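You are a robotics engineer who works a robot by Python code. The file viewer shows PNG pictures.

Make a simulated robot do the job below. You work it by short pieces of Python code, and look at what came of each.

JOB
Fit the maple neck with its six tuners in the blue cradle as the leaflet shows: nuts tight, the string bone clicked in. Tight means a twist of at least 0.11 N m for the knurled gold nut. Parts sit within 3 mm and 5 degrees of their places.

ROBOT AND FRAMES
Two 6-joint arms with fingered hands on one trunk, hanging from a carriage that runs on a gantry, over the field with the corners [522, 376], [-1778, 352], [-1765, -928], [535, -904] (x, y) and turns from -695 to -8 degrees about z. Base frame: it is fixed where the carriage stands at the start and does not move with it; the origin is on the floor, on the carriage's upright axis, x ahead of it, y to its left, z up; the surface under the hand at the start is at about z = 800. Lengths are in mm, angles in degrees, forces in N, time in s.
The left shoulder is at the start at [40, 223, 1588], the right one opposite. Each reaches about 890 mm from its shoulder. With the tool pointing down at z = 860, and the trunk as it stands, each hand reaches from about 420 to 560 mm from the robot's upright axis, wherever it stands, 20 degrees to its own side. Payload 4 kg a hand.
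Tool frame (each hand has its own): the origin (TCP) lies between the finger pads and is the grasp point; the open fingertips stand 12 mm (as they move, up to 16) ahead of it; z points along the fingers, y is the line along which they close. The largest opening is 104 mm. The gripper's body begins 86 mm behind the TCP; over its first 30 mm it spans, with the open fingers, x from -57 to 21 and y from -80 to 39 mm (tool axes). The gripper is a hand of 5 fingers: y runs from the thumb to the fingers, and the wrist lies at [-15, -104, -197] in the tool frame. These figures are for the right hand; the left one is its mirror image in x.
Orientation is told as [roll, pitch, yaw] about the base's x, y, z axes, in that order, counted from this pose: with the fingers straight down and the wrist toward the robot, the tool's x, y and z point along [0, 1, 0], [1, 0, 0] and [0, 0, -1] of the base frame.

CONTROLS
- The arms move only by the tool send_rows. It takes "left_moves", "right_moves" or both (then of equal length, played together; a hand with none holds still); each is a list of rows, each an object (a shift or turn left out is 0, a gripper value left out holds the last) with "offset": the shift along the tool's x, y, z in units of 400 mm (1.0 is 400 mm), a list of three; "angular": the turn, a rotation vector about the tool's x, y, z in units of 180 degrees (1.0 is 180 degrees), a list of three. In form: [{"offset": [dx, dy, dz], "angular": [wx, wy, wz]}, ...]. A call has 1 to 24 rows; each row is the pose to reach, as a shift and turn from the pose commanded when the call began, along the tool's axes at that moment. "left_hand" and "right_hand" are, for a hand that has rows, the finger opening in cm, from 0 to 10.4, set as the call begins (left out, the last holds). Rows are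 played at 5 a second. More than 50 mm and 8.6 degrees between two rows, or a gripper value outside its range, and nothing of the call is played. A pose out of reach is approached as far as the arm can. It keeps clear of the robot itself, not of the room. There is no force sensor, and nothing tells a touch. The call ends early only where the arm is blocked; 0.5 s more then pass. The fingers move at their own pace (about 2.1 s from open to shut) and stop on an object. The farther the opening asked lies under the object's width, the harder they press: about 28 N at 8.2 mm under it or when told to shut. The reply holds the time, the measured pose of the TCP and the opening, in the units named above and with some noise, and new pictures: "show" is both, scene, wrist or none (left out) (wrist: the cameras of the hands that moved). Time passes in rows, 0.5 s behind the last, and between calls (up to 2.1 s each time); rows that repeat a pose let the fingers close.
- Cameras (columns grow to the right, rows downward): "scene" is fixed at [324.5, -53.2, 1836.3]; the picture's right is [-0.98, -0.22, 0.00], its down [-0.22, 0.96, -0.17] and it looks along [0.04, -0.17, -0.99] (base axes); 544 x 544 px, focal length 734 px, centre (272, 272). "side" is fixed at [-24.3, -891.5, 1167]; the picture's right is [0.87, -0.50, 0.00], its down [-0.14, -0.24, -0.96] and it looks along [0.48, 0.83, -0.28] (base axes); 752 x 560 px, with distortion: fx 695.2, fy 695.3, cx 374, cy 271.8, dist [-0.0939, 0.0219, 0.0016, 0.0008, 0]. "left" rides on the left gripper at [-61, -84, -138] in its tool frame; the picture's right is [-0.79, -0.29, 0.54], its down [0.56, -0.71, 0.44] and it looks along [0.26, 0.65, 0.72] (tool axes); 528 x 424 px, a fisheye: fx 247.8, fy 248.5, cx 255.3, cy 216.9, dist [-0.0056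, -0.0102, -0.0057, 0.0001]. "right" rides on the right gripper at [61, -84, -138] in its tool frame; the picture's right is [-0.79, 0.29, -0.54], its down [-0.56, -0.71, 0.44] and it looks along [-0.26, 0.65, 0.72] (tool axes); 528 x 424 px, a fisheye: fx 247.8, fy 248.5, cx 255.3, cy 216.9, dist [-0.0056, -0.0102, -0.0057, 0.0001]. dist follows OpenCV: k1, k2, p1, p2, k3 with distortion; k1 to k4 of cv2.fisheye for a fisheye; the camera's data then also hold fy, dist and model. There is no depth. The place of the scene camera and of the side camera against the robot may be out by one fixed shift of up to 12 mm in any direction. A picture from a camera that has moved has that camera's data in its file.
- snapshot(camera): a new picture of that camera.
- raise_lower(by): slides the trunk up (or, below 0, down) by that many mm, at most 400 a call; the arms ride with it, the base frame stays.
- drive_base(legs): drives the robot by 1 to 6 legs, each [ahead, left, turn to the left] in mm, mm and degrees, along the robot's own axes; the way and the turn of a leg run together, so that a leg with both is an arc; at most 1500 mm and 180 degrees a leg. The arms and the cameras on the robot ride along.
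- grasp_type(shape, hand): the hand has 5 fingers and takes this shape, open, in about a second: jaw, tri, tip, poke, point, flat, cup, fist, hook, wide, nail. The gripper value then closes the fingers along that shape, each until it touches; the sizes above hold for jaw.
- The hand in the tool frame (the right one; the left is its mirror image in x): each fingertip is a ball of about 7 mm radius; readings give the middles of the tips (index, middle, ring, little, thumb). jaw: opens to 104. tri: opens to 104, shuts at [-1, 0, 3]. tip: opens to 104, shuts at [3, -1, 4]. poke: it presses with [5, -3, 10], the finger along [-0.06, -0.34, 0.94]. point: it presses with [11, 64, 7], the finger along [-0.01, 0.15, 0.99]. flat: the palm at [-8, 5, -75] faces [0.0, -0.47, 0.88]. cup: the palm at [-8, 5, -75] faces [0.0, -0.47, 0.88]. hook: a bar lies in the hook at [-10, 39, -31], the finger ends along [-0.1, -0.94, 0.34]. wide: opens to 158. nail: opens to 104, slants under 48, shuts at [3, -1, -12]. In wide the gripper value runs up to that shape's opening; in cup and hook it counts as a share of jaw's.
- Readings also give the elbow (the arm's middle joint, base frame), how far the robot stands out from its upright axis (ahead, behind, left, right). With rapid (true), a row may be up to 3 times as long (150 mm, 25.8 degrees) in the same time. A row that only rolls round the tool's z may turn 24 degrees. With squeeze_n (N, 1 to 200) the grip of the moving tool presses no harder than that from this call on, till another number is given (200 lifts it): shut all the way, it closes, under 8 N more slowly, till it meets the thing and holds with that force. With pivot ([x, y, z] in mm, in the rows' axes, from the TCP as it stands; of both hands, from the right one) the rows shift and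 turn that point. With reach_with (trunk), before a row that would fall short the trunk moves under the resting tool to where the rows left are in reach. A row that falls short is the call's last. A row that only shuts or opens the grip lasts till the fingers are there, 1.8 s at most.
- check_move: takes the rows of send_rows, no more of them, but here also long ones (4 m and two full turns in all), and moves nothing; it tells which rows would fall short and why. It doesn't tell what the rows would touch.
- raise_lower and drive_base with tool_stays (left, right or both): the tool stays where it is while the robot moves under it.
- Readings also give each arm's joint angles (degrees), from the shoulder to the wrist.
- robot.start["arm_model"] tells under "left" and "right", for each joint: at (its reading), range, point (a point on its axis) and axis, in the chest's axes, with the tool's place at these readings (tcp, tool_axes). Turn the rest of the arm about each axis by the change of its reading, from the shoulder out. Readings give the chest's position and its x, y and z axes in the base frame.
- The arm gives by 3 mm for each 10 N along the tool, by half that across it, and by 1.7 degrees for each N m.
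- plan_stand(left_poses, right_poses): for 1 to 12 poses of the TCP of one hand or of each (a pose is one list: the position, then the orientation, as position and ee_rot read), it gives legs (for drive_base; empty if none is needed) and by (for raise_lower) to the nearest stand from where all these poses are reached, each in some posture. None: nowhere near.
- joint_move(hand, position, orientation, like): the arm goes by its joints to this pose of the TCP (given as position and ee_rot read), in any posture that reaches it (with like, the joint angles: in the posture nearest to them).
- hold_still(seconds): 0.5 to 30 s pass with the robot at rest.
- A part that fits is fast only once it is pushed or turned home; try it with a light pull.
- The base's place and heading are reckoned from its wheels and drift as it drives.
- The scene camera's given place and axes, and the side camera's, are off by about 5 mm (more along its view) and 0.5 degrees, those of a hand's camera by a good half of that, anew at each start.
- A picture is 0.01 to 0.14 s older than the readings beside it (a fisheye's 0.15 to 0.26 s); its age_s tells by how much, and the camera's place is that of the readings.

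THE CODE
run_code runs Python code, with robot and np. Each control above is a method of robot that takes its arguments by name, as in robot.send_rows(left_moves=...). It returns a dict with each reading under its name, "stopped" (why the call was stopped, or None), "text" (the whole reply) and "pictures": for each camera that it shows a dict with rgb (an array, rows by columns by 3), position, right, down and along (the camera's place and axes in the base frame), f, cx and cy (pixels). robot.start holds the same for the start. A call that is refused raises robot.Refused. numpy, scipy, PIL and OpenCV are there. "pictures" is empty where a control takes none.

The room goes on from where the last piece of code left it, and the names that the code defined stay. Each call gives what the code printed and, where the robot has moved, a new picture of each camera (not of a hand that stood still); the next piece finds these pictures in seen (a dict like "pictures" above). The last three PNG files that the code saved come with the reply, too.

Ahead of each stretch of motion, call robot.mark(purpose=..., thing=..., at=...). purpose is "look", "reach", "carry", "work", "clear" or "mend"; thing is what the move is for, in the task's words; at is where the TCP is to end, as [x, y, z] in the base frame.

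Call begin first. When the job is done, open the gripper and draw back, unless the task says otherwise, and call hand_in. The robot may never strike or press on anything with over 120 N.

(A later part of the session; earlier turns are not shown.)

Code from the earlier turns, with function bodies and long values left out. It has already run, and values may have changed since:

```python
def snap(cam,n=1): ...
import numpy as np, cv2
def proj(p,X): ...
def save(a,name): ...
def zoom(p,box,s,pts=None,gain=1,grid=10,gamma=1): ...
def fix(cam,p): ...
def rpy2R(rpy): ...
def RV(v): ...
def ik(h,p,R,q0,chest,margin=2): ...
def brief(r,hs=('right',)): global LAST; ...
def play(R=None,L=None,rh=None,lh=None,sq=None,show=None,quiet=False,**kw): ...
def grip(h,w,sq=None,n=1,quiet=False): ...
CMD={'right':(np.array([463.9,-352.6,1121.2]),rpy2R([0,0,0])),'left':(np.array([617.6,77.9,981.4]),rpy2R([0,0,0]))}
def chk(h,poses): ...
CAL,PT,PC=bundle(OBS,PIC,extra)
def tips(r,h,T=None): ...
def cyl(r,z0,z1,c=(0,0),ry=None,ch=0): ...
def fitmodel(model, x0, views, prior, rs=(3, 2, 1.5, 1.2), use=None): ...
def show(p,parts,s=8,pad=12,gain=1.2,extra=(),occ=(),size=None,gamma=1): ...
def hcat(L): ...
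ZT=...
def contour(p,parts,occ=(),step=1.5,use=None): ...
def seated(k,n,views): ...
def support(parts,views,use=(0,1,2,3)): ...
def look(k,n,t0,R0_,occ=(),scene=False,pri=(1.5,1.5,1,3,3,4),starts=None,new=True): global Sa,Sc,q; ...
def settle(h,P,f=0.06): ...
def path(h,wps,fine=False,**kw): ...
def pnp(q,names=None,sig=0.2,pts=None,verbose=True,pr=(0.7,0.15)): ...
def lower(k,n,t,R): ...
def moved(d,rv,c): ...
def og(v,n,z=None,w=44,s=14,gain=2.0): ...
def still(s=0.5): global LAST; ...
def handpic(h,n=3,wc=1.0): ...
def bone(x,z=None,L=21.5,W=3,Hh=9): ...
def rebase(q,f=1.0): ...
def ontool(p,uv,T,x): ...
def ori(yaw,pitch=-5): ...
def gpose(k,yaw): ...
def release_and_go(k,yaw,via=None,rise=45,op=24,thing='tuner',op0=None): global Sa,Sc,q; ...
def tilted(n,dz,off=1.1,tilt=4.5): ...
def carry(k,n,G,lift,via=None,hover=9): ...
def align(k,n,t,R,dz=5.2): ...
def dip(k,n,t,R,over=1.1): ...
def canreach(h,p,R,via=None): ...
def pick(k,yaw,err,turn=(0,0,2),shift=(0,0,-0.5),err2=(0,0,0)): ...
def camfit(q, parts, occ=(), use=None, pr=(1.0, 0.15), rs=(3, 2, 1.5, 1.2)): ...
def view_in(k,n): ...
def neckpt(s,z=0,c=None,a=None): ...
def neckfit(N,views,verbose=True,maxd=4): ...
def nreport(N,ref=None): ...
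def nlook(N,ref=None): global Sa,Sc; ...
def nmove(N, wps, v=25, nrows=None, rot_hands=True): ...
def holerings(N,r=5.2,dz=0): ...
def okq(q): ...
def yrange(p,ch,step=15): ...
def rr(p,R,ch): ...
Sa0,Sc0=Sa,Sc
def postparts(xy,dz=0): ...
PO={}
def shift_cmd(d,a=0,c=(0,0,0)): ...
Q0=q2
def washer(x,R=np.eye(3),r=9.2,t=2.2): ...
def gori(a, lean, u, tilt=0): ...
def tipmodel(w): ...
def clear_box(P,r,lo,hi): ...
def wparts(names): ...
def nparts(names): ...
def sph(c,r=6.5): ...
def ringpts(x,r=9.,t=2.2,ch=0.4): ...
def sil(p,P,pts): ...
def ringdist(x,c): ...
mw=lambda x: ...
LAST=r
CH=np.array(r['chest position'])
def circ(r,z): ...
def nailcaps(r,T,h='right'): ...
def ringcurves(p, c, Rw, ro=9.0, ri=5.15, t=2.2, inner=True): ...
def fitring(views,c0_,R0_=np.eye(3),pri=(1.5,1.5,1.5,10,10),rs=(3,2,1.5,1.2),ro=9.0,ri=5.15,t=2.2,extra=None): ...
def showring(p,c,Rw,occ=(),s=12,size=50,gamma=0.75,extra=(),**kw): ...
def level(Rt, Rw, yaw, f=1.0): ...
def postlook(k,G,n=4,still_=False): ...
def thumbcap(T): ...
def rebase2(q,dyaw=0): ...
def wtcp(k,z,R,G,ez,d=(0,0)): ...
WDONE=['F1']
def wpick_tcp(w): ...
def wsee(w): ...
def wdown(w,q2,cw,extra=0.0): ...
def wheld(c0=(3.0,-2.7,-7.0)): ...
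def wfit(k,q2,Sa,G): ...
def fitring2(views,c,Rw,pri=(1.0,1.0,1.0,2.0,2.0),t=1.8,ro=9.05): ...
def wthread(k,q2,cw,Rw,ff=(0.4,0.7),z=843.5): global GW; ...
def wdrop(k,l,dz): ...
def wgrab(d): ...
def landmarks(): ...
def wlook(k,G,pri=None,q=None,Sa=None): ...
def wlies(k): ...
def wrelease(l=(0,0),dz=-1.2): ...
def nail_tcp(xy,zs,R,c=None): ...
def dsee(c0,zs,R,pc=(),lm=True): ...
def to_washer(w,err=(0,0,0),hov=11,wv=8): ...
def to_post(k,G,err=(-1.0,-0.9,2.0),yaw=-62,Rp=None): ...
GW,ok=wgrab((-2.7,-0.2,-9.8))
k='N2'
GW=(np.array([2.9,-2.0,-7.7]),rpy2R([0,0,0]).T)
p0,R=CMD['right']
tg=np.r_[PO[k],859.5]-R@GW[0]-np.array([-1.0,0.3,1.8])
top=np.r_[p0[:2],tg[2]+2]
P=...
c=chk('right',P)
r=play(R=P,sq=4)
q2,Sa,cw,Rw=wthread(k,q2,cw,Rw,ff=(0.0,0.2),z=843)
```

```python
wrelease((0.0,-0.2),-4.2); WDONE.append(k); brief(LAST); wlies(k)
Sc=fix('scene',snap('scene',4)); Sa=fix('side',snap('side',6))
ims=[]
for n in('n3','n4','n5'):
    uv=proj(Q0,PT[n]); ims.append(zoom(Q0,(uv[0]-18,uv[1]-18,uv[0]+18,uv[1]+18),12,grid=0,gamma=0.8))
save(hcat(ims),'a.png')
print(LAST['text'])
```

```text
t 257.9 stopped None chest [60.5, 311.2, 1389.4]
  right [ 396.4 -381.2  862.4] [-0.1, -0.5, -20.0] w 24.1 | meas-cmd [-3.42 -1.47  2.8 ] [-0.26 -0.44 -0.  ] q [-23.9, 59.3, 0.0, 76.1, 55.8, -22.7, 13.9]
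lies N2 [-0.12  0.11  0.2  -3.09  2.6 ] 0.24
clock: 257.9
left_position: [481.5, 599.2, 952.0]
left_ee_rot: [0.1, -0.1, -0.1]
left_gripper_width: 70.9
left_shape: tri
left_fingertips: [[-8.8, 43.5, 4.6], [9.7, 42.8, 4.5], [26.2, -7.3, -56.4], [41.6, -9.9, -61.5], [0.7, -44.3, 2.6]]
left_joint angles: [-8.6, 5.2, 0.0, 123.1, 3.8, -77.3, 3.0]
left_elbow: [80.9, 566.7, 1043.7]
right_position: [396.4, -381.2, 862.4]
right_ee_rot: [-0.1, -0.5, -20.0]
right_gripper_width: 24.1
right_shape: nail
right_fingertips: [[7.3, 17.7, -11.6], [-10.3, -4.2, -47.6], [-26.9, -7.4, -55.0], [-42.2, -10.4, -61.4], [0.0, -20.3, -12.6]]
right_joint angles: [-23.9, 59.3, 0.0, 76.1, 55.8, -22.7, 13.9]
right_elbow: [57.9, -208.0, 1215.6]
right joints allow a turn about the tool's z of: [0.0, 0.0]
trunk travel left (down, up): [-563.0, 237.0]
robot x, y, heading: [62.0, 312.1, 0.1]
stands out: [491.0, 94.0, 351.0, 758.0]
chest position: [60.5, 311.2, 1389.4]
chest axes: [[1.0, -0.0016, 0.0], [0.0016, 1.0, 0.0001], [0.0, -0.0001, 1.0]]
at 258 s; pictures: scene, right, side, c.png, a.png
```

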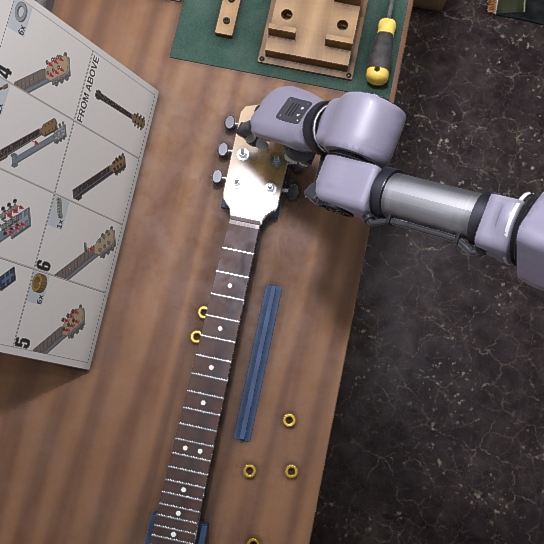

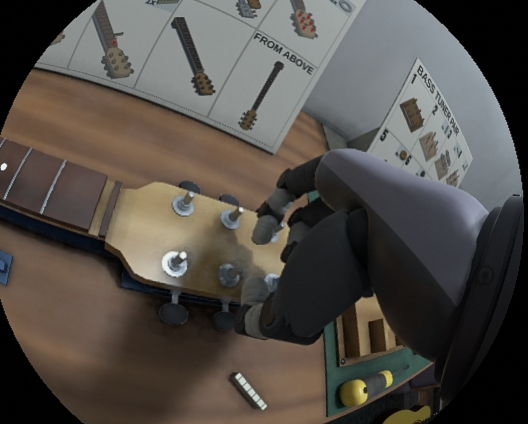

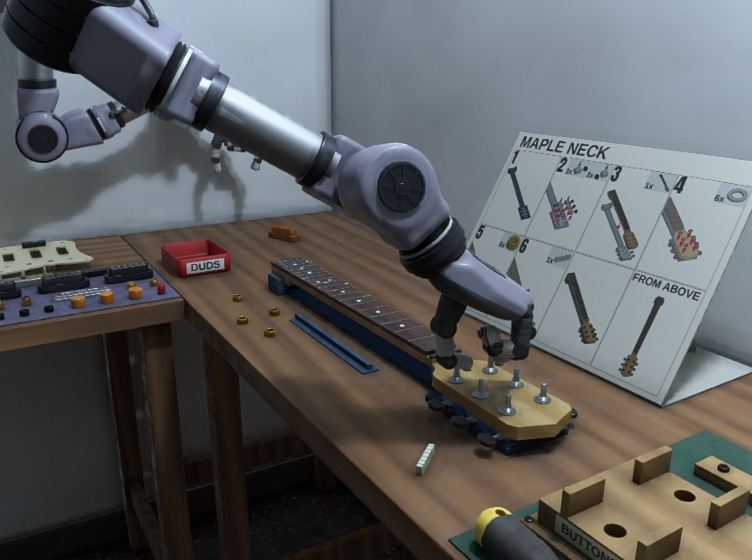

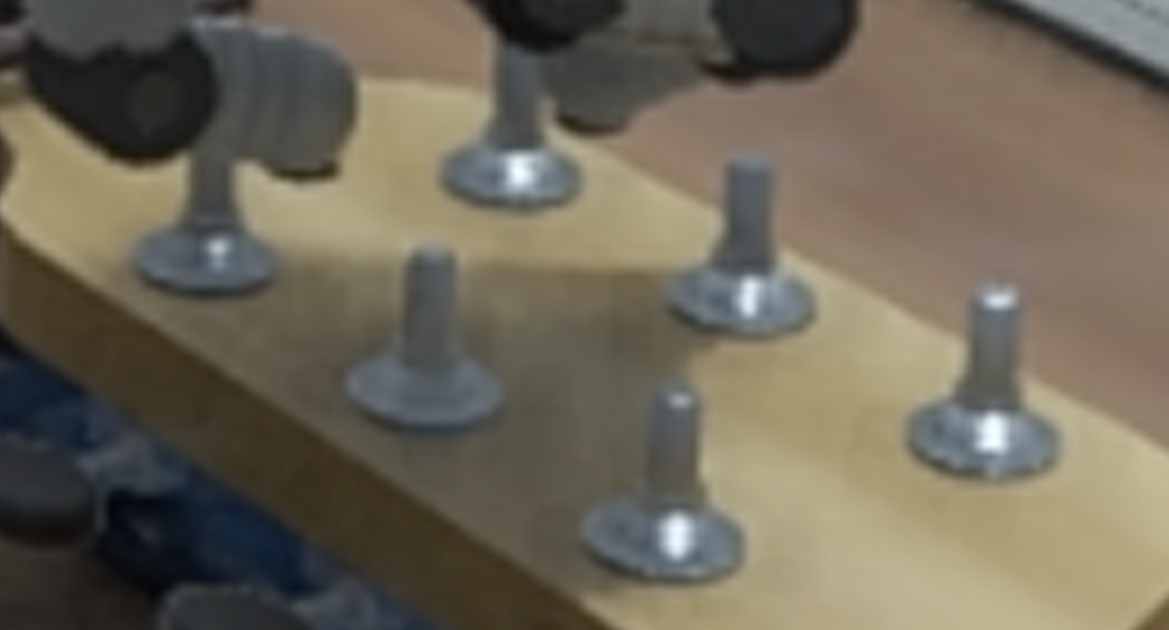

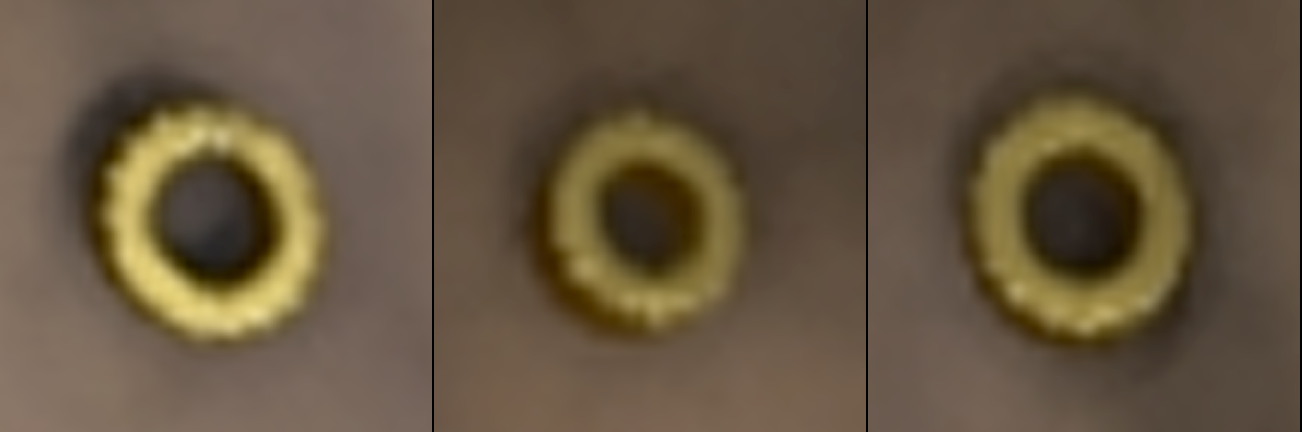

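```python
def yscan(p,ch,q0=None,step=6,pitch=-3):
    # follow the arm through the yaws from -70 outward; gives the range with moderate joint steps
    p=np.array(p,float); best_=None
    for g in([-5,35,0,75,5,-60,70],[10,10,0,90,-25,-70,70]):
        q,e=ik('right',p,rpy2R([0,pitch,-70]),g,ch)
        if e<1 and q[5]<0: best_=q; break
    if best_ is None or not okq(best_): return None
    out=[]; mx=[]
    for sg in(-1,1):
        qq=best_; y=-70; m_=0
        while abs(y)<260:
            q2,e=ik('right',p,rpy2R([0,pitch,y+sg*step]),qq,ch); s_=np.abs(q2-qq).max()/step
            if e>1 or not okq(q2) or s_>2.6: break
            qq=q2; y+=sg*step; m_=max(m_,s_)
        out.append(y)
    return out
for ch in([61,311,1390],[61,230,1390],[61,160,1390],[61,100,1390],[61,100,1450],[20,100,1420],[61,30,1420],[20,160,1390],[100,100,1420]):
    ch=np.array(ch,float); print(ch,[(k_,yscan(np.r_[PO[k_],846],ch)) for k_ in('F1','N1','F3','N3')])
for yaw in(20,45,70,90):
    print(yaw,ik('right',np.array([315.5,143.3,812]),rpy2R([0,-3,yaw]),[-30,0,0,120,20,-60,-60],CH))
```

```text
[  61.  311. 1390.] [('F1', [-112, -28]), ('N1', [-130, -34]), ('F3', [-142, 32]), ('N3', [-160, -16])]
[  61.  230. 1390.] [('F1', [-142, 32]), ('N1', [-160, -16]), ('F3', [-172, 74]), ('N3', [-160, -4])]
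[  61.  160. 1390.] [('F1', [-166, 68]), ('N1', [-196, -4]), ('F3', [-148, 128]), ('N3', [-136, 116])]
[  61.  100. 1390.] [('F1', [-160, 110]), ('N1', [-142, 122]), ('F3', [-136, 116]), ('N3', [-130, 116])]
[  61.  100. 1450.] [('F1', [-154, 74]), ('N1', [-184, 98]), ('F3', [-178, 128]), ('N3', [-160, 140])]
[  20.  100. 1420.] [('F1', [-148, 68]), ('N1', [-178, 92]), ('F3', [-172, 110]), ('N3', [-148, 128])]
[  61.   30. 1420.] [('F1', [-160, 146]), ('N1', [-142, 122]), ('F3', [-142, 122]), ('N3', [-136, 122])]
[  20.  160. 1390.] [('F1', [-142, 50]), ('N1', [-166, 68]), ('F3', [-172, 98]), ('N3', [-142, 122])]
[ 100.  100. 1420.] [('F1', [-184, 134]), ('N1', [-154, 2]), ('F3', [-142, 122]), ('N3', [-136, 128])]
20 (array([-36.95, -15.07,   0.  , 118.71,  11.67, -46.83, -38.36]), np.float64(2.1449509810749002e-13))
45 (array([-32.46,  -4.16,   0.  , 119.41,  28.88, -61.38, -56.37]), np.float64(1.9596375590262923e-13))
70 (array([-25.59,   2.14,   0.  , 116.66,  39.86, -77.54, -72.99]), np.float64(3.719182033215514e-13))
90 (array([-19.07,   2.7 ,   0.  , 112.59,  42.57, -92.02, -86.96]), np.float64(1.980373629956421e-13))
at 258 s; pictures: none, as the robot has not moved
```

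```python
NP={'n1':[451.3,-145.9],'n2':[453.0,-110.2],'n3':[302.7,-26.1],'n4':[340.6,51.4],'n5':[285.4,39.6],'n6':[315.4,143.3]}
for ch in([61,150,1430],[85,150,1430],[85,150,1410],[110,150,1430],[110,150,1450],[90,140,1445]):
    ch=np.array(ch,float); print(ch,[(k_,yscan(np.r_[PO[k_],846],ch)) for k_ in('F1','N1','F3','N3')])
    print('    ',[(n,(lambda a:(a[0][[1,3,5]].round().tolist(),round(a[1])))(ik('right',np.r_[NP[n],812],rpy2R([0,-3,85]),[-20,5,0,110,40,-85,-80],ch))) for n in('n2','n4','n5')])
```

```text
[  61.  150. 1430.] [('F1', [-148, 56]), ('N1', [-178, -4]), ('F3', [-184, 104]), ('N3', [-160, 140])]
     [('n2', ([14.0, 80.0, -85.0], 0)), ('n4', ([-10.0, 101.0, -85.0], 0)), ('n5', ([-9.0, 108.0, -84.0], 0))]
[  85.  150. 1430.] [('F1', [-160, 62]), ('N1', [-190, -10]), ('F3', [-178, 140]), ('N3', [-154, 134])]
     [('n2', ([15.0, 85.0, -84.0], 0)), ('n4', ([-11.0, 104.0, -85.0], 0)), ('n5', ([-10.0, 110.0, -83.0], 0))]
[  85.  150. 1410.] [('F1', [-172, 74]), ('N1', [-190, -4]), ('F3', [-148, 128]), ('N3', [-142, 122])]
     [('n2', ([16.0, 90.0, -86.0], 0)), ('n4', ([-12.0, 108.0, -88.0], 0)), ('n5', ([-10.0, 114.0, -86.0], 0))]
[ 110.  150. 1430.] [('F1', [-178, -4]), ('N1', [-190, -10]), ('F3', [-160, 134]), ('N3', [-148, 134])]
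     [('n2', ([16.0, 89.0, -83.0], 0)), ('n4', ([-11.0, 107.0, -84.0], 0)), ('n5', ([-10.0, 112.0, -82.0], 0))]
[ 110.  150. 1450.] [('F1', [-166, -4]), ('N1', [-196, -16]), ('F3', [-178, 146]), ('N3', [-160, 140])]
     [('n2', ([15.0, 84.0, -81.0], 0)), ('n4', ([-10.0, 102.0, -81.0], 0)), ('n5', ([-9.0, 107.0, -79.0], 0))]
[  90.  140. 1445.] [('F1', [-160, 62]), ('N1', [-190, -10]), ('F3', [-178, 140]), ('N3', [-160, 140])]
     [('n2', ([13.0, 83.0, -83.0], 0)), ('n4', ([-12.0, 101.0, -82.0], 0)), ('n5', ([-11.0, 107.0, -81.0], 0))]
at 258 s; pictures: none, as the robot has not moved
```

```python
p0,R=CMD['right']; RN=rpy2R([0,-3,65]); tg=np.r_[NP['n6'],0]+[1.5,0,850]
robot.mark(purpose='reach',thing='knurled gold nut',at=[*NP['n6'],812.5])
P=path('right',[(p0+[-4,25,12],rpy2R([0,0,-18])),(np.array([350,-100,872.]),rpy2R([0,-2,30])),(tg+[3,-30,8],RN),(tg,RN,25)],v=45,w=8); c=chk('right',P); print(len(P),c); assert c.startswith('every')
r=play(R=P)
r=robot.grasp_type(shape='tri',hand='right'); LAST=r
P=path('right',[(tg+[0,0,-24],RN)],n=7)
r=play(R=P,rh=27,sq=8); print(r['right_fingertips'])
q=handpic('right',4); Sa=fix('side',snap('side',6))
save(zoom(q,(170,160,340,340),5,gamma=0.75),'a.png')
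uv=proj(Sa,np.r_[NP['n6'],815]); save(zoom(Sa,(uv[0]-40,uv[1]-45,uv[0]+40,uv[1]+25),10,gamma=0.7),'b.png')
```

```text
14 every row is in reach
t 261.1 stopped None chest [60.4, 310.9, 1389.4]
  right [314.8 140.2 853.1] [-0.2, -2.9, 65.0] w 24.5 | meas-cmd [-2.1 -3.1  3.1] [-0.18 -0.14 -0.01] q [-28.5, 2.1, 0.0, 125.6, 37.7, -79.2, -65.2]
t 265.4 stopped None chest [60.5, 311.1, 1389.4]
  right [315.5 143.2 827.2] [-0.1, -2.9, 65.0] w 28.0 | meas-cmd [-1.4 -0.1  1.2] [-0.13 -0.05 -0.01] q [-27.5, 1.3, 0.0, 120.5, 37.7, -76.2, -68.0]
[[6.7, 21.3, 3.6], [-10.2, 21.4, 4.7], [-26.9, -7.4, -55.0], [-42.2, -10.4, -61.4], [-0.8, -21.3, 2.6]]
at 265 s; pictures: scene, right, side, a.png, b.png
```

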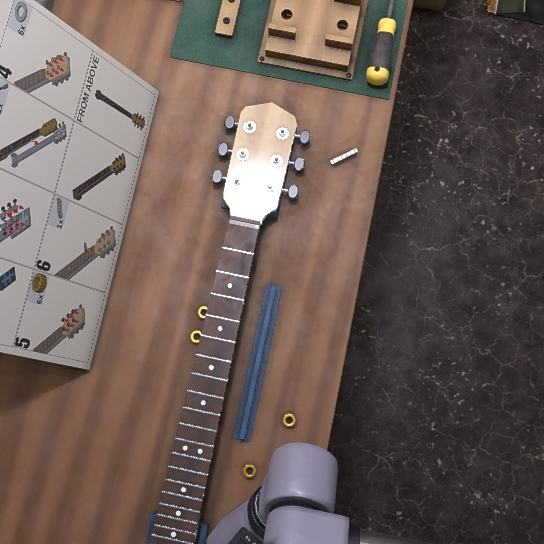

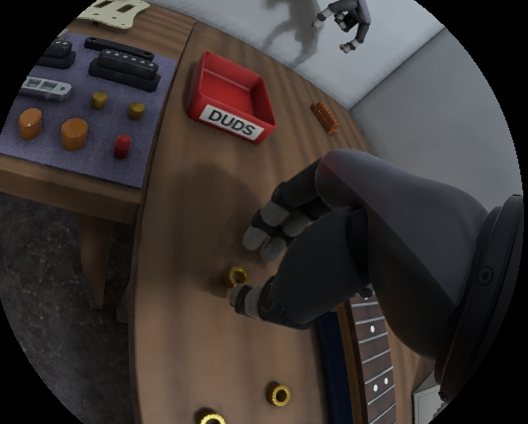

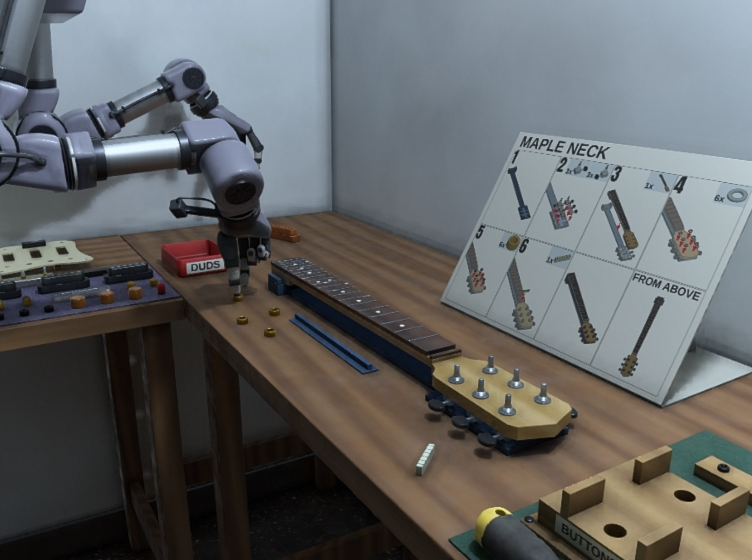

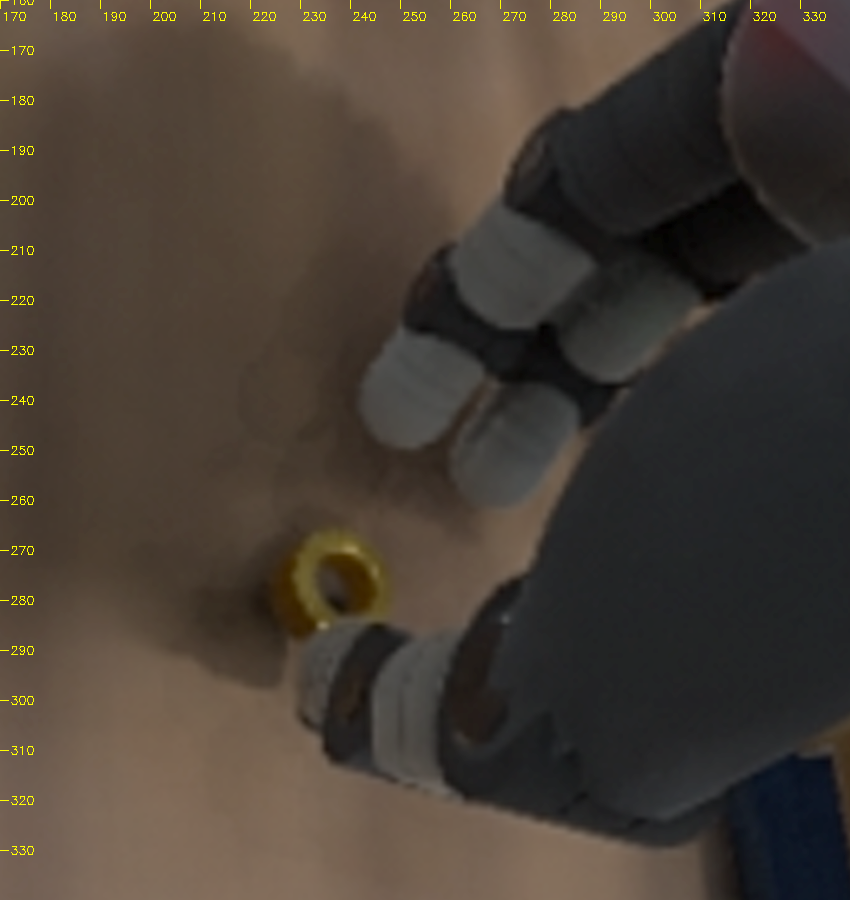

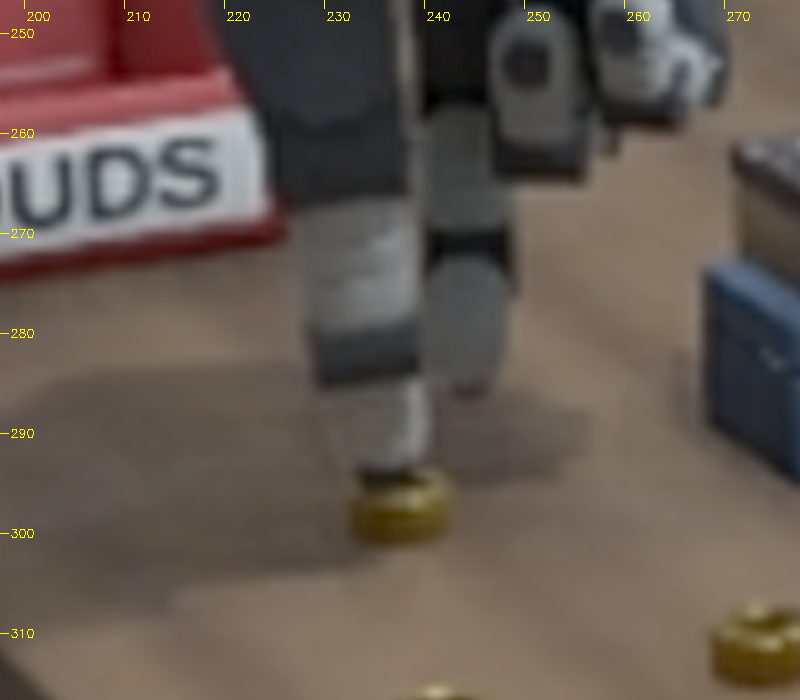

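```python
def tricaps(r,T,h='right'):
    p,R=T; F=np.array(r[h+'_fingertips']); t=F[4]; C=[]
    for f in F[:2]: C+=[(f,f+[0,11,-12],6.8),(f+[0,11,-12],f+[0,22,-37],8.2),(f+[0,22,-37],np.array([f[0],35,-75.]),9)]
    C+=[(t+[0,0.5,-0.5],t+[0,-8,-22],8.3),(t+[0,-8,-22],t+[-3,-14,-52],12),(t+[-3,-14,-52],np.array([-5,-28,-95.]),21),
       (np.array([-31,20,-34.]),F[2]+[0,6,12],8),(np.array([-31,20,-34.]),np.array([-31,25,-80.]),9),(np.array([-49,9,-50.]),F[3],8)]
    return [('c',p+R@a,p+R@b,r_) for a,b,r_ in C]
NR,NH=8.4,7.9
def nut(c,R=np.eye(3),r=None,h=None): 
    h=h or NH; return [cyl(r or NR,-h/2,h/2,ch=0.3)@R.T+np.array(c[:3],float)]
q2=pnp(q,['d'],pr=(1.5,0.15)); T=q2['T']; occ=tricaps(LAST,T)
for n,views in(('n3',[(Q0,()),(Sa0,()),(Sc0,())]),('n5',[(Q0,()),(Sa0,()),(Sc0,()),(q2,())]),('n4',[(Q0,()),(Sa0,()),(Sc0,()),(q2,occ)])):
    x,sd,rms=fitmodel(lambda x:nut([x[0],x[1],ZT+x[3]/2],r=x[2],h=x[3]),[*NP[n],8.4,7.9],views,[1,1,0.4,0.8],rs=(1.5,1.2,1.0)); print(n,x,sd,rms)
x,sd,rms=fitmodel(lambda x:nut([x[0],x[1],ZT+NH/2]),NP['n6'],[(q2,occ)],[2,2],rs=(2.5,1.5,1.2)); print(x,sd,rms)
tp=tips(LAST,'right',T); print(tp[[0,1,4]],T[1].T@(np.r_[x,T[0][2]]-T[0]))
pp=nut([x[0],x[1],ZT+NH/2])
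save(hcat([show(q2,pp,s=14,size=44,gamma=0.7,occ=occ),show(Q0,nut([*NP['n4'],ZT+NH/2]),s=16,size=36,gamma=0.7),show(Sa0,nut([*NP['n3'],ZT+NH/2]),s=24,size=22,gamma=0.7)]),'a.png')
```

```text
pnp 3 [-1.45  1.3  -0.73  0.1  -0.   -0.04] rms 0.10 tcp-cmd [-2.17  0.78 -0.17]
n3 [302.6  -26.62   8.4    6.46] [0.1  0.1  0.07 0.31] 0.48985232976020426
n5 [285.35  39.72   8.4    7.18] [0.08 0.09 0.06 0.34] 0.4887332987093531
n4 [340.83  51.39   8.34   7.47] [0.1  0.08 0.07 0.23] 0.55410208938122
[313.98 143.08] [0.14 0.14] 0.7671391283338442
[[317.76 166.36 823.36]
 [333.14 159.34 822.27]
 [306.5  124.6  822.1 ]] [ 0.26 -1.22 -0.07]
at 265 s; pictures: a.png
```

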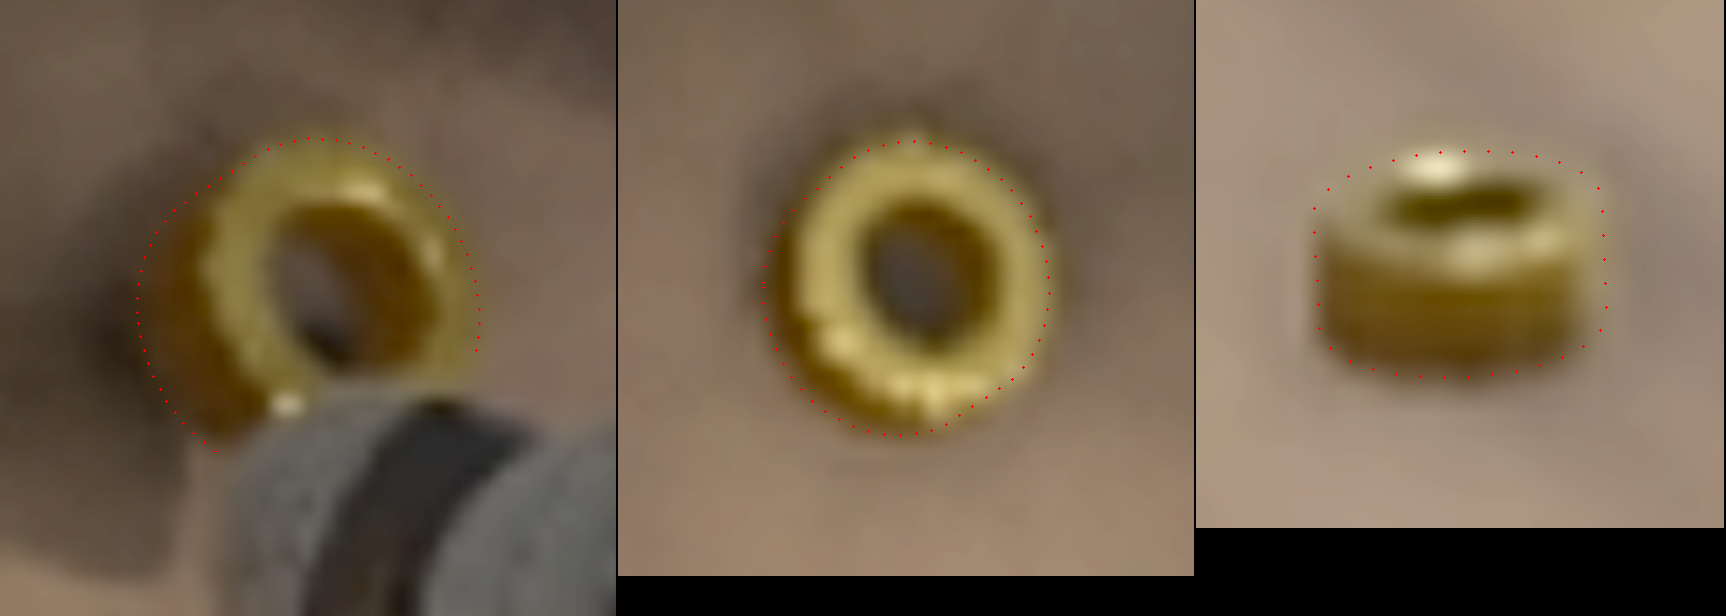

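```python
CN=np.array([-1.8,1.3,3.7]); RN2=rpy2R([0,-1.5,65]); p0,R=CMD['right']
want=np.r_[x,0]-RN2@CN; want[2]=811.7; d=want-T[0]; print(d); l=d*[1,1,0]
r=play(R=[(p0+l*0.7+[0,0,d[2]*0.3],RN2),(p0+l+[0,0,d[2]*0.65],RN2),(p0+l+[0,0,d[2]*0.92],RN2),(p0+d,RN2)]); print(r['right_fingertips'])
r=grip('right',0,sq=8,n=3); print(r['right_fingertips'])
def nheld(c0=(-1.8,1.5,6.7),pri=(1.5,1.5,0.7,4,4),side=True,name='a.png'):
    q=handpic('right',5); T=q['T']; occ=tricaps(LAST,T); Sa=fix('side',snap('side',6))
    m=lambda x:nut(T[0]+T[1]@x[:3],RV([x[3],x[4],0]))
    x,sd,rms=fitmodel(m,[*c0,0,0],[(q,occ)],pri,rs=(2.5,1.5,1.2)); print('nut in tool',x,sd,round(rms,2))
    a=show(q,m(x),s=11,size=68,gamma=0.6,occ=occ); b=show(Sa,m(x),s=16,size=46,gamma=0.65,occ=occ)
    save(hcat([a,b]),name); return x,q,Sa
xn,q,Sa=nheld(name='b.png')
p0,R=CMD['right']; robot.mark(purpose='carry',thing='knurled gold nut',at=(p0+[0,0,14]).tolist())
r=play(R=[(p0+[0,0,z],R) for z in(3,8,14)]); print(r['right_fingertips'])
xn,q,Sa=nheld()
```

```text
[ -2.98  -1.51 -14.13]
t 266.5 stopped None chest [60.5, 311.1, 1389.4]
  right [313.6 140.  813.8] [0.1, -1.6, 65.0] w 28.0 | meas-cmd [-0.32 -1.79  1.93] [0.13 0.05 0.  ] q [-27.3, 0.6, 0.0, 118.3, 36.2, -75.5, -69.1]
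[[6.7, 21.3, 3.6], [-10.2, 21.4, 4.7], [-26.9, -7.4, -55.0], [-42.2, -10.4, -61.4], [-0.8, -21.3, 2.6]]
t 268.6 stopped None chest [60.6, 311.1, 1389.4]
  right [313.  140.5 815.4] [0.1, -1.6, 65.0] w 8.9 | meas-cmd [-0.92 -1.29  3.53] [0.13 0.05 0.  ] q [-27.3, 0.6, 0.0, 118.6, 36.1, -75.7, -68.9]
[[6.0, 9.0, 2.8], [-9.7, 9.8, 2.3], [-26.3, -6.9, -62.1], [-40.7, -9.2, -67.6], [0.6, -6.0, 1.3]]
nut in tool [-2.07  2.77  6.52  0.49  0.66] [0.38 0.92 0.68 3.93 3.96] 0.46
t 269.7 stopped None chest [60.5, 311.1, 1389.4]
  right [311.7 140.6 827.6] [0.1, -1.6, 65.0] w 6.8 | meas-cmd [-2.22 -1.19  1.73] [0.13 0.05 0.  ] q [-27.8, 0.4, 0.0, 121.0, 35.7, -77.4, -67.8]
[[6.6, 9.5, 3.3], [-9.5, 6.2, 3.1], [-26.3, -5.2, -64.5], [-42.5, -7.4, -68.8], [0.7, -7.3, 2.1]]
nut in tool [-2.07  1.34  6.7  -0.06 -0.13] [0.35 0.95 0.68 3.92 3.96] 0.11
at 270 s; pictures: scene, right, side, b.png, a.png
```

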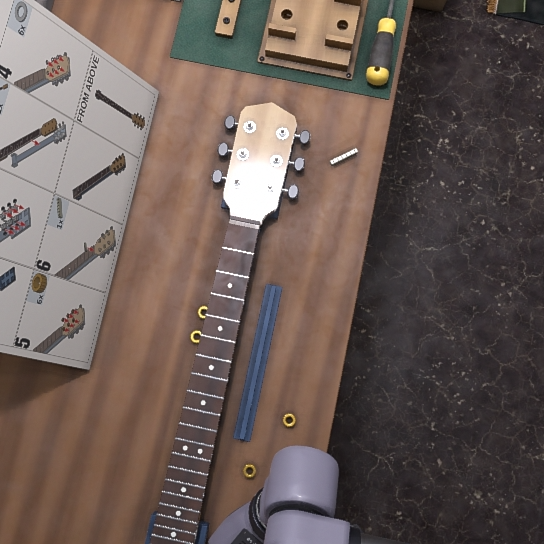

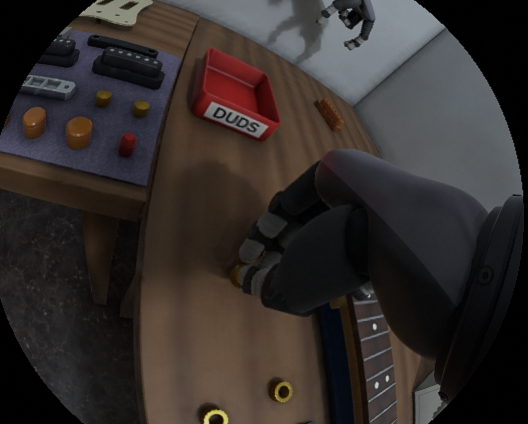

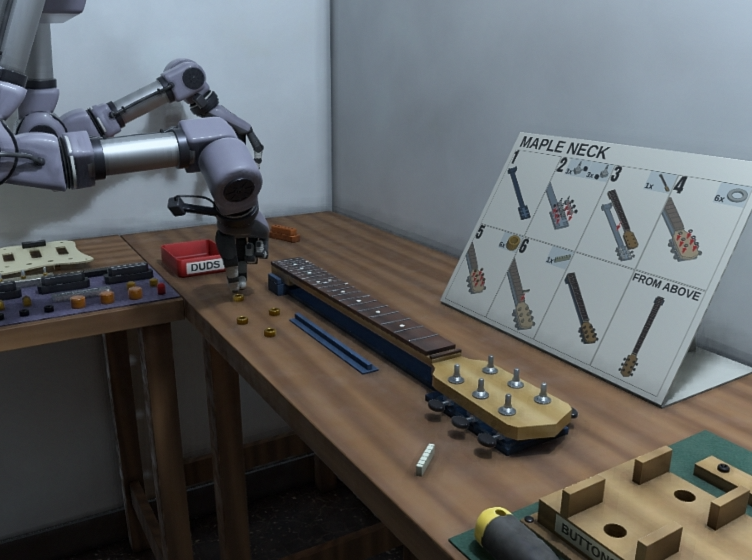

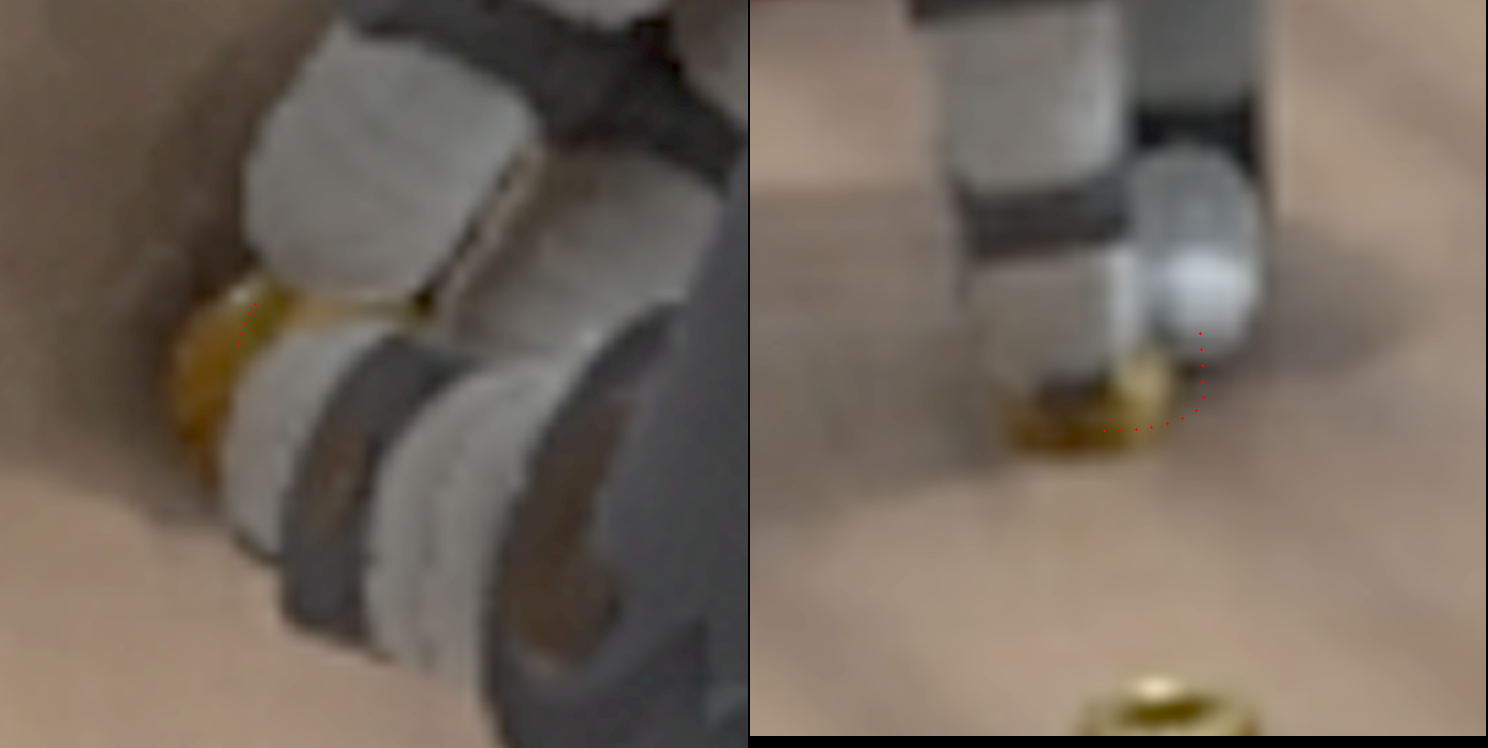

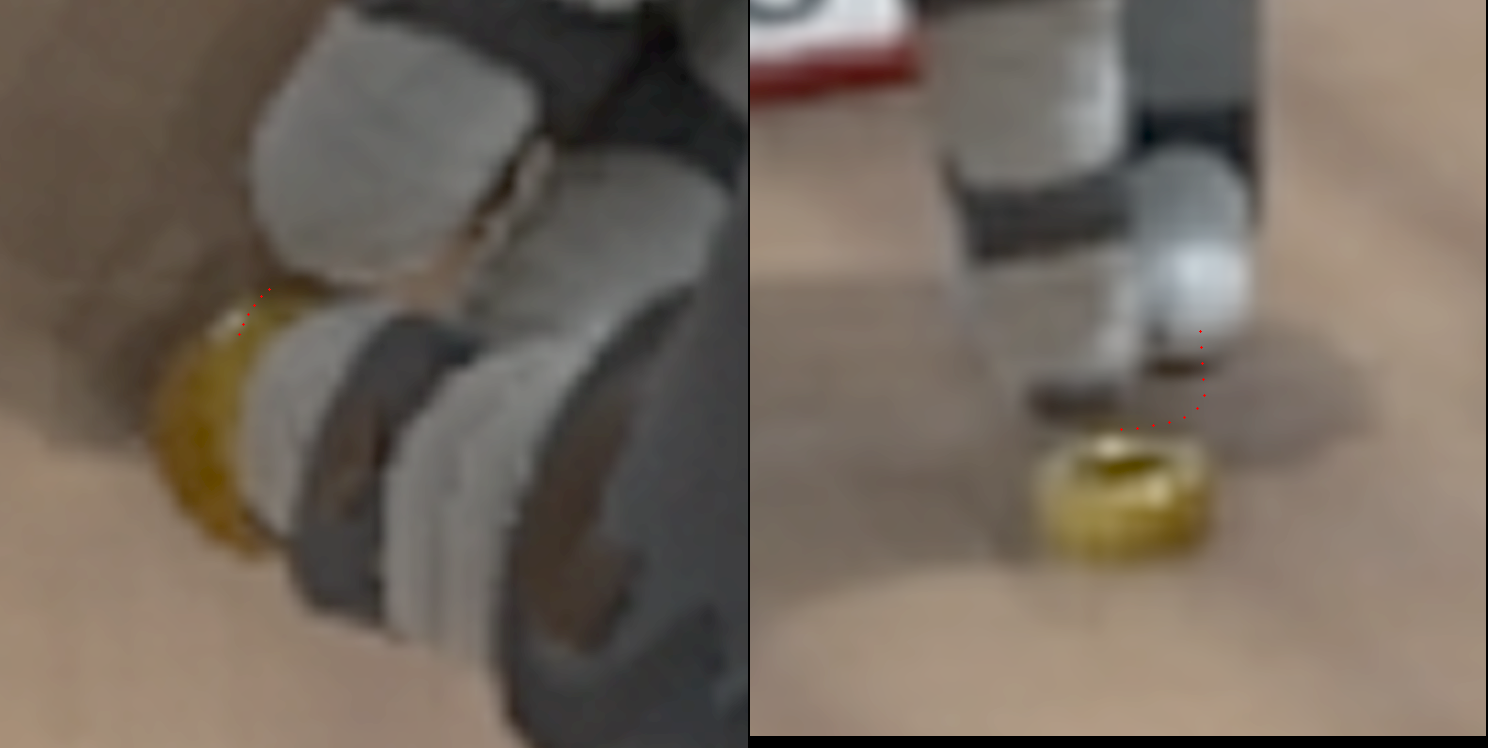

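```python
robot.mark(purpose='mend',thing='knurled gold nut',at=[*NP['n6'],809.5])
p0,R=CMD['right']
r=play(R=[(p0+[0,0,-1],R),(p0+[0,0,-2],R),(p0+[0,0,-3],R)],rh=26); print(r['right_fingertips'])
def nsee(n,z0=ZT,lm=None):
    q=handpic('right',4); Sa=fix('side',snap('side',6))
    q2=pnp(q,['d'],pr=(1.5,0.15)); T=q2['T']; occ=tricaps(LAST,T) if LAST['right_shape']=='tri' else nailcaps(LAST,T)
    best_=None
    for dx,dy in((0,0),(2,0),(-2,0),(0,2),(0,-2)):
        x,sd,rms=fitmodel(lambda x:nut([x[0],x[1],z0+NH/2]),np.array(NP[n])+[dx,dy],[(q2,occ)],[2,2],rs=(2.5,1.5,1.2))
        sc=support(nut([x[0],x[1],z0+NH/2]),[(q2,occ)],use=(0,))
        sc=sc if np.ndim(sc)==0 else sc[0]
        if best_ is None or sc>best_[0]: best_=(sc,x,sd,rms)
    sc,x,sd,rms=best_; print('nut',x,sd,round(rms,2),'score',sc)
    tp=tips(LAST,'right',T); pp=nut([x[0],x[1],z0+NH/2])
    save(hcat([show(q2,pp,s=10,size=76,gamma=0.7,occ=occ),show(Sa,pp+[sph(tp[0]),sph(tp[1]),sph(tp[4],7.3)],s=16,size=46,gamma=0.7)]),'a.png')
    return q2,x
q2,x=nsee('n6'); T=q2['T']; print(T[0],T[1].T@(np.r_[x,T[0][2]]-T[0]))
```

```text
t 270.7 stopped None chest [60.5, 311.2, 1389.4]
  right [311.6 141.1 823.3] [0.1, -1.6, 64.9] w 25.7 | meas-cmd [-2.32 -0.69  0.43] [ 0.13  0.05 -0.1 ] q [-27.7, 0.4, 0.0, 120.3, 35.8, -76.8, -68.2]
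[[7.2, 19.9, 4.1], [-10.3, 19.9, 4.0], [-26.0, -7.7, -54.8], [-42.6, -10.2, -60.7], [0.2, -21.0, 3.4]]
pnp 3 [-1.17  0.77 -0.26  0.08 -0.01 -0.05] rms 0.08 tcp-cmd [-2.35  0.12  0.34]
nut [315.38 141.79] [0.13 0.14] 0.62 score 20.15188262506062
[311.57 141.91 823.22] [-3.5   1.51  0.04]
at 271 s; pictures: scene, right, side, a.png
```

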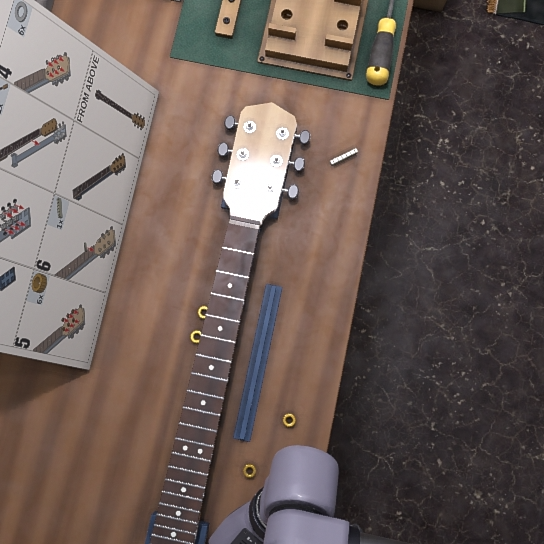

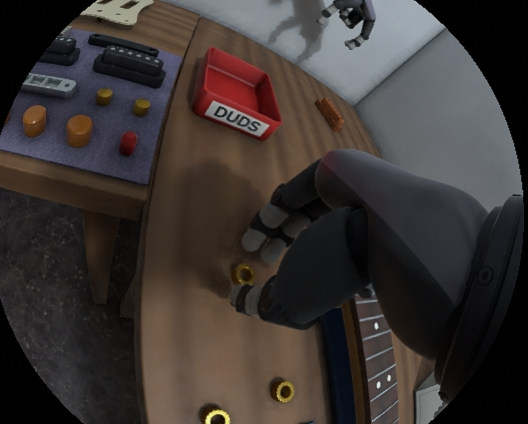

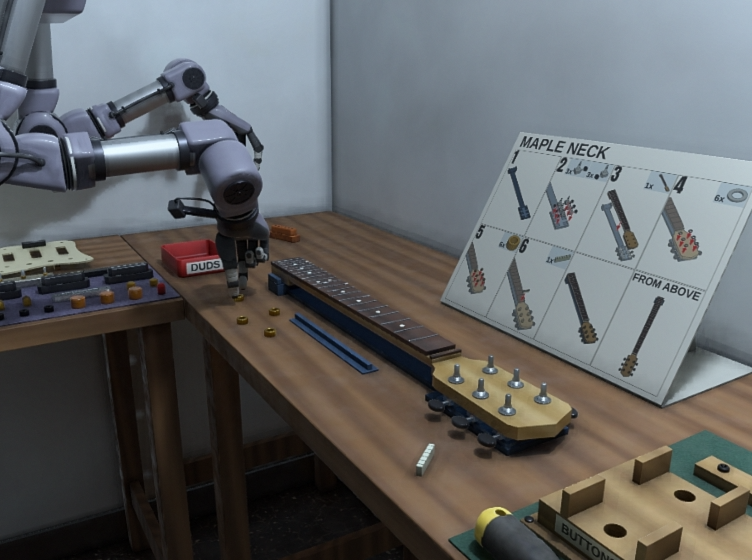

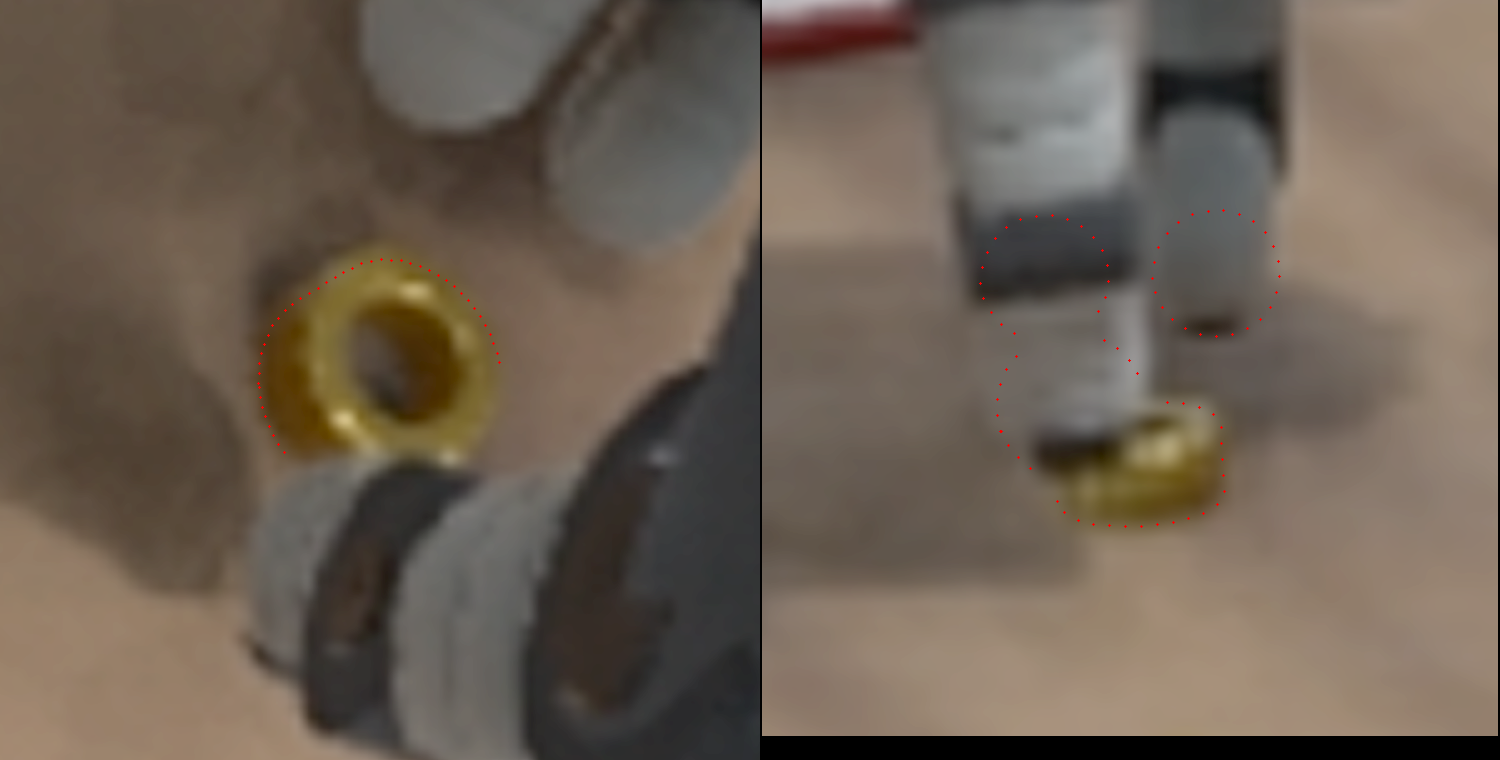

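```python
NP['n6']=x.tolist(); rebase(q2)
r=robot.grasp_type(shape='nail',hand='right'); LAST=r
RN=rpy2R([0,0,65]); CWN=np.array([3.2,-2.0,-7.0]); tg=nail_tcp(NP['n6'],ZT,RN); p0,R=CMD['right']
robot.mark(purpose='mend',thing='knurled gold nut',at=tg.tolist())
P=[(p0+(tg+[0,0,13]-p0)*f,RN) for f in(0.02,0.06,0.12,0.25,0.45,0.7,0.9,1.0)]
r=play(R=P,rh=26,sq=5); print(r['right_fingertips'])
q2,x=nsee('n6'); T=q2['T']; print('to go',nail_tcp(x,ZT,RN)-T[0])
```

```text
t 273.8 stopped None chest [60.5, 311.2, 1389.4]
  right [319.9 141.4 808.9] [0.0, 0.0, 64.9] w 26.5 | meas-cmd [ 0.77 -0.85  1.55] [ 0.   0.  -0.1] q [-25.3, -1.0, 0.0, 116.3, 33.4, -76.4, -69.4]
[[8.3, 18.7, -11.7], [-9.3, -4.0, -48.1], [-26.0, -7.4, -54.8], [-42.4, -10.6, -62.4], [-0.5, -22.2, -12.4]]
pnp 3 [-3.32  1.91  0.67  0.24 -0.02 -0.14] rms 0.33 tcp-cmd [-2.05  0.91  1.2 ]
nut [314.07 144.93] [0.13 0.1 ] 0.74 score 22.195442038819273
to go [  0.73   2.23 -14.2 ]
at 274 s; pictures: scene, right, side, a.png
```

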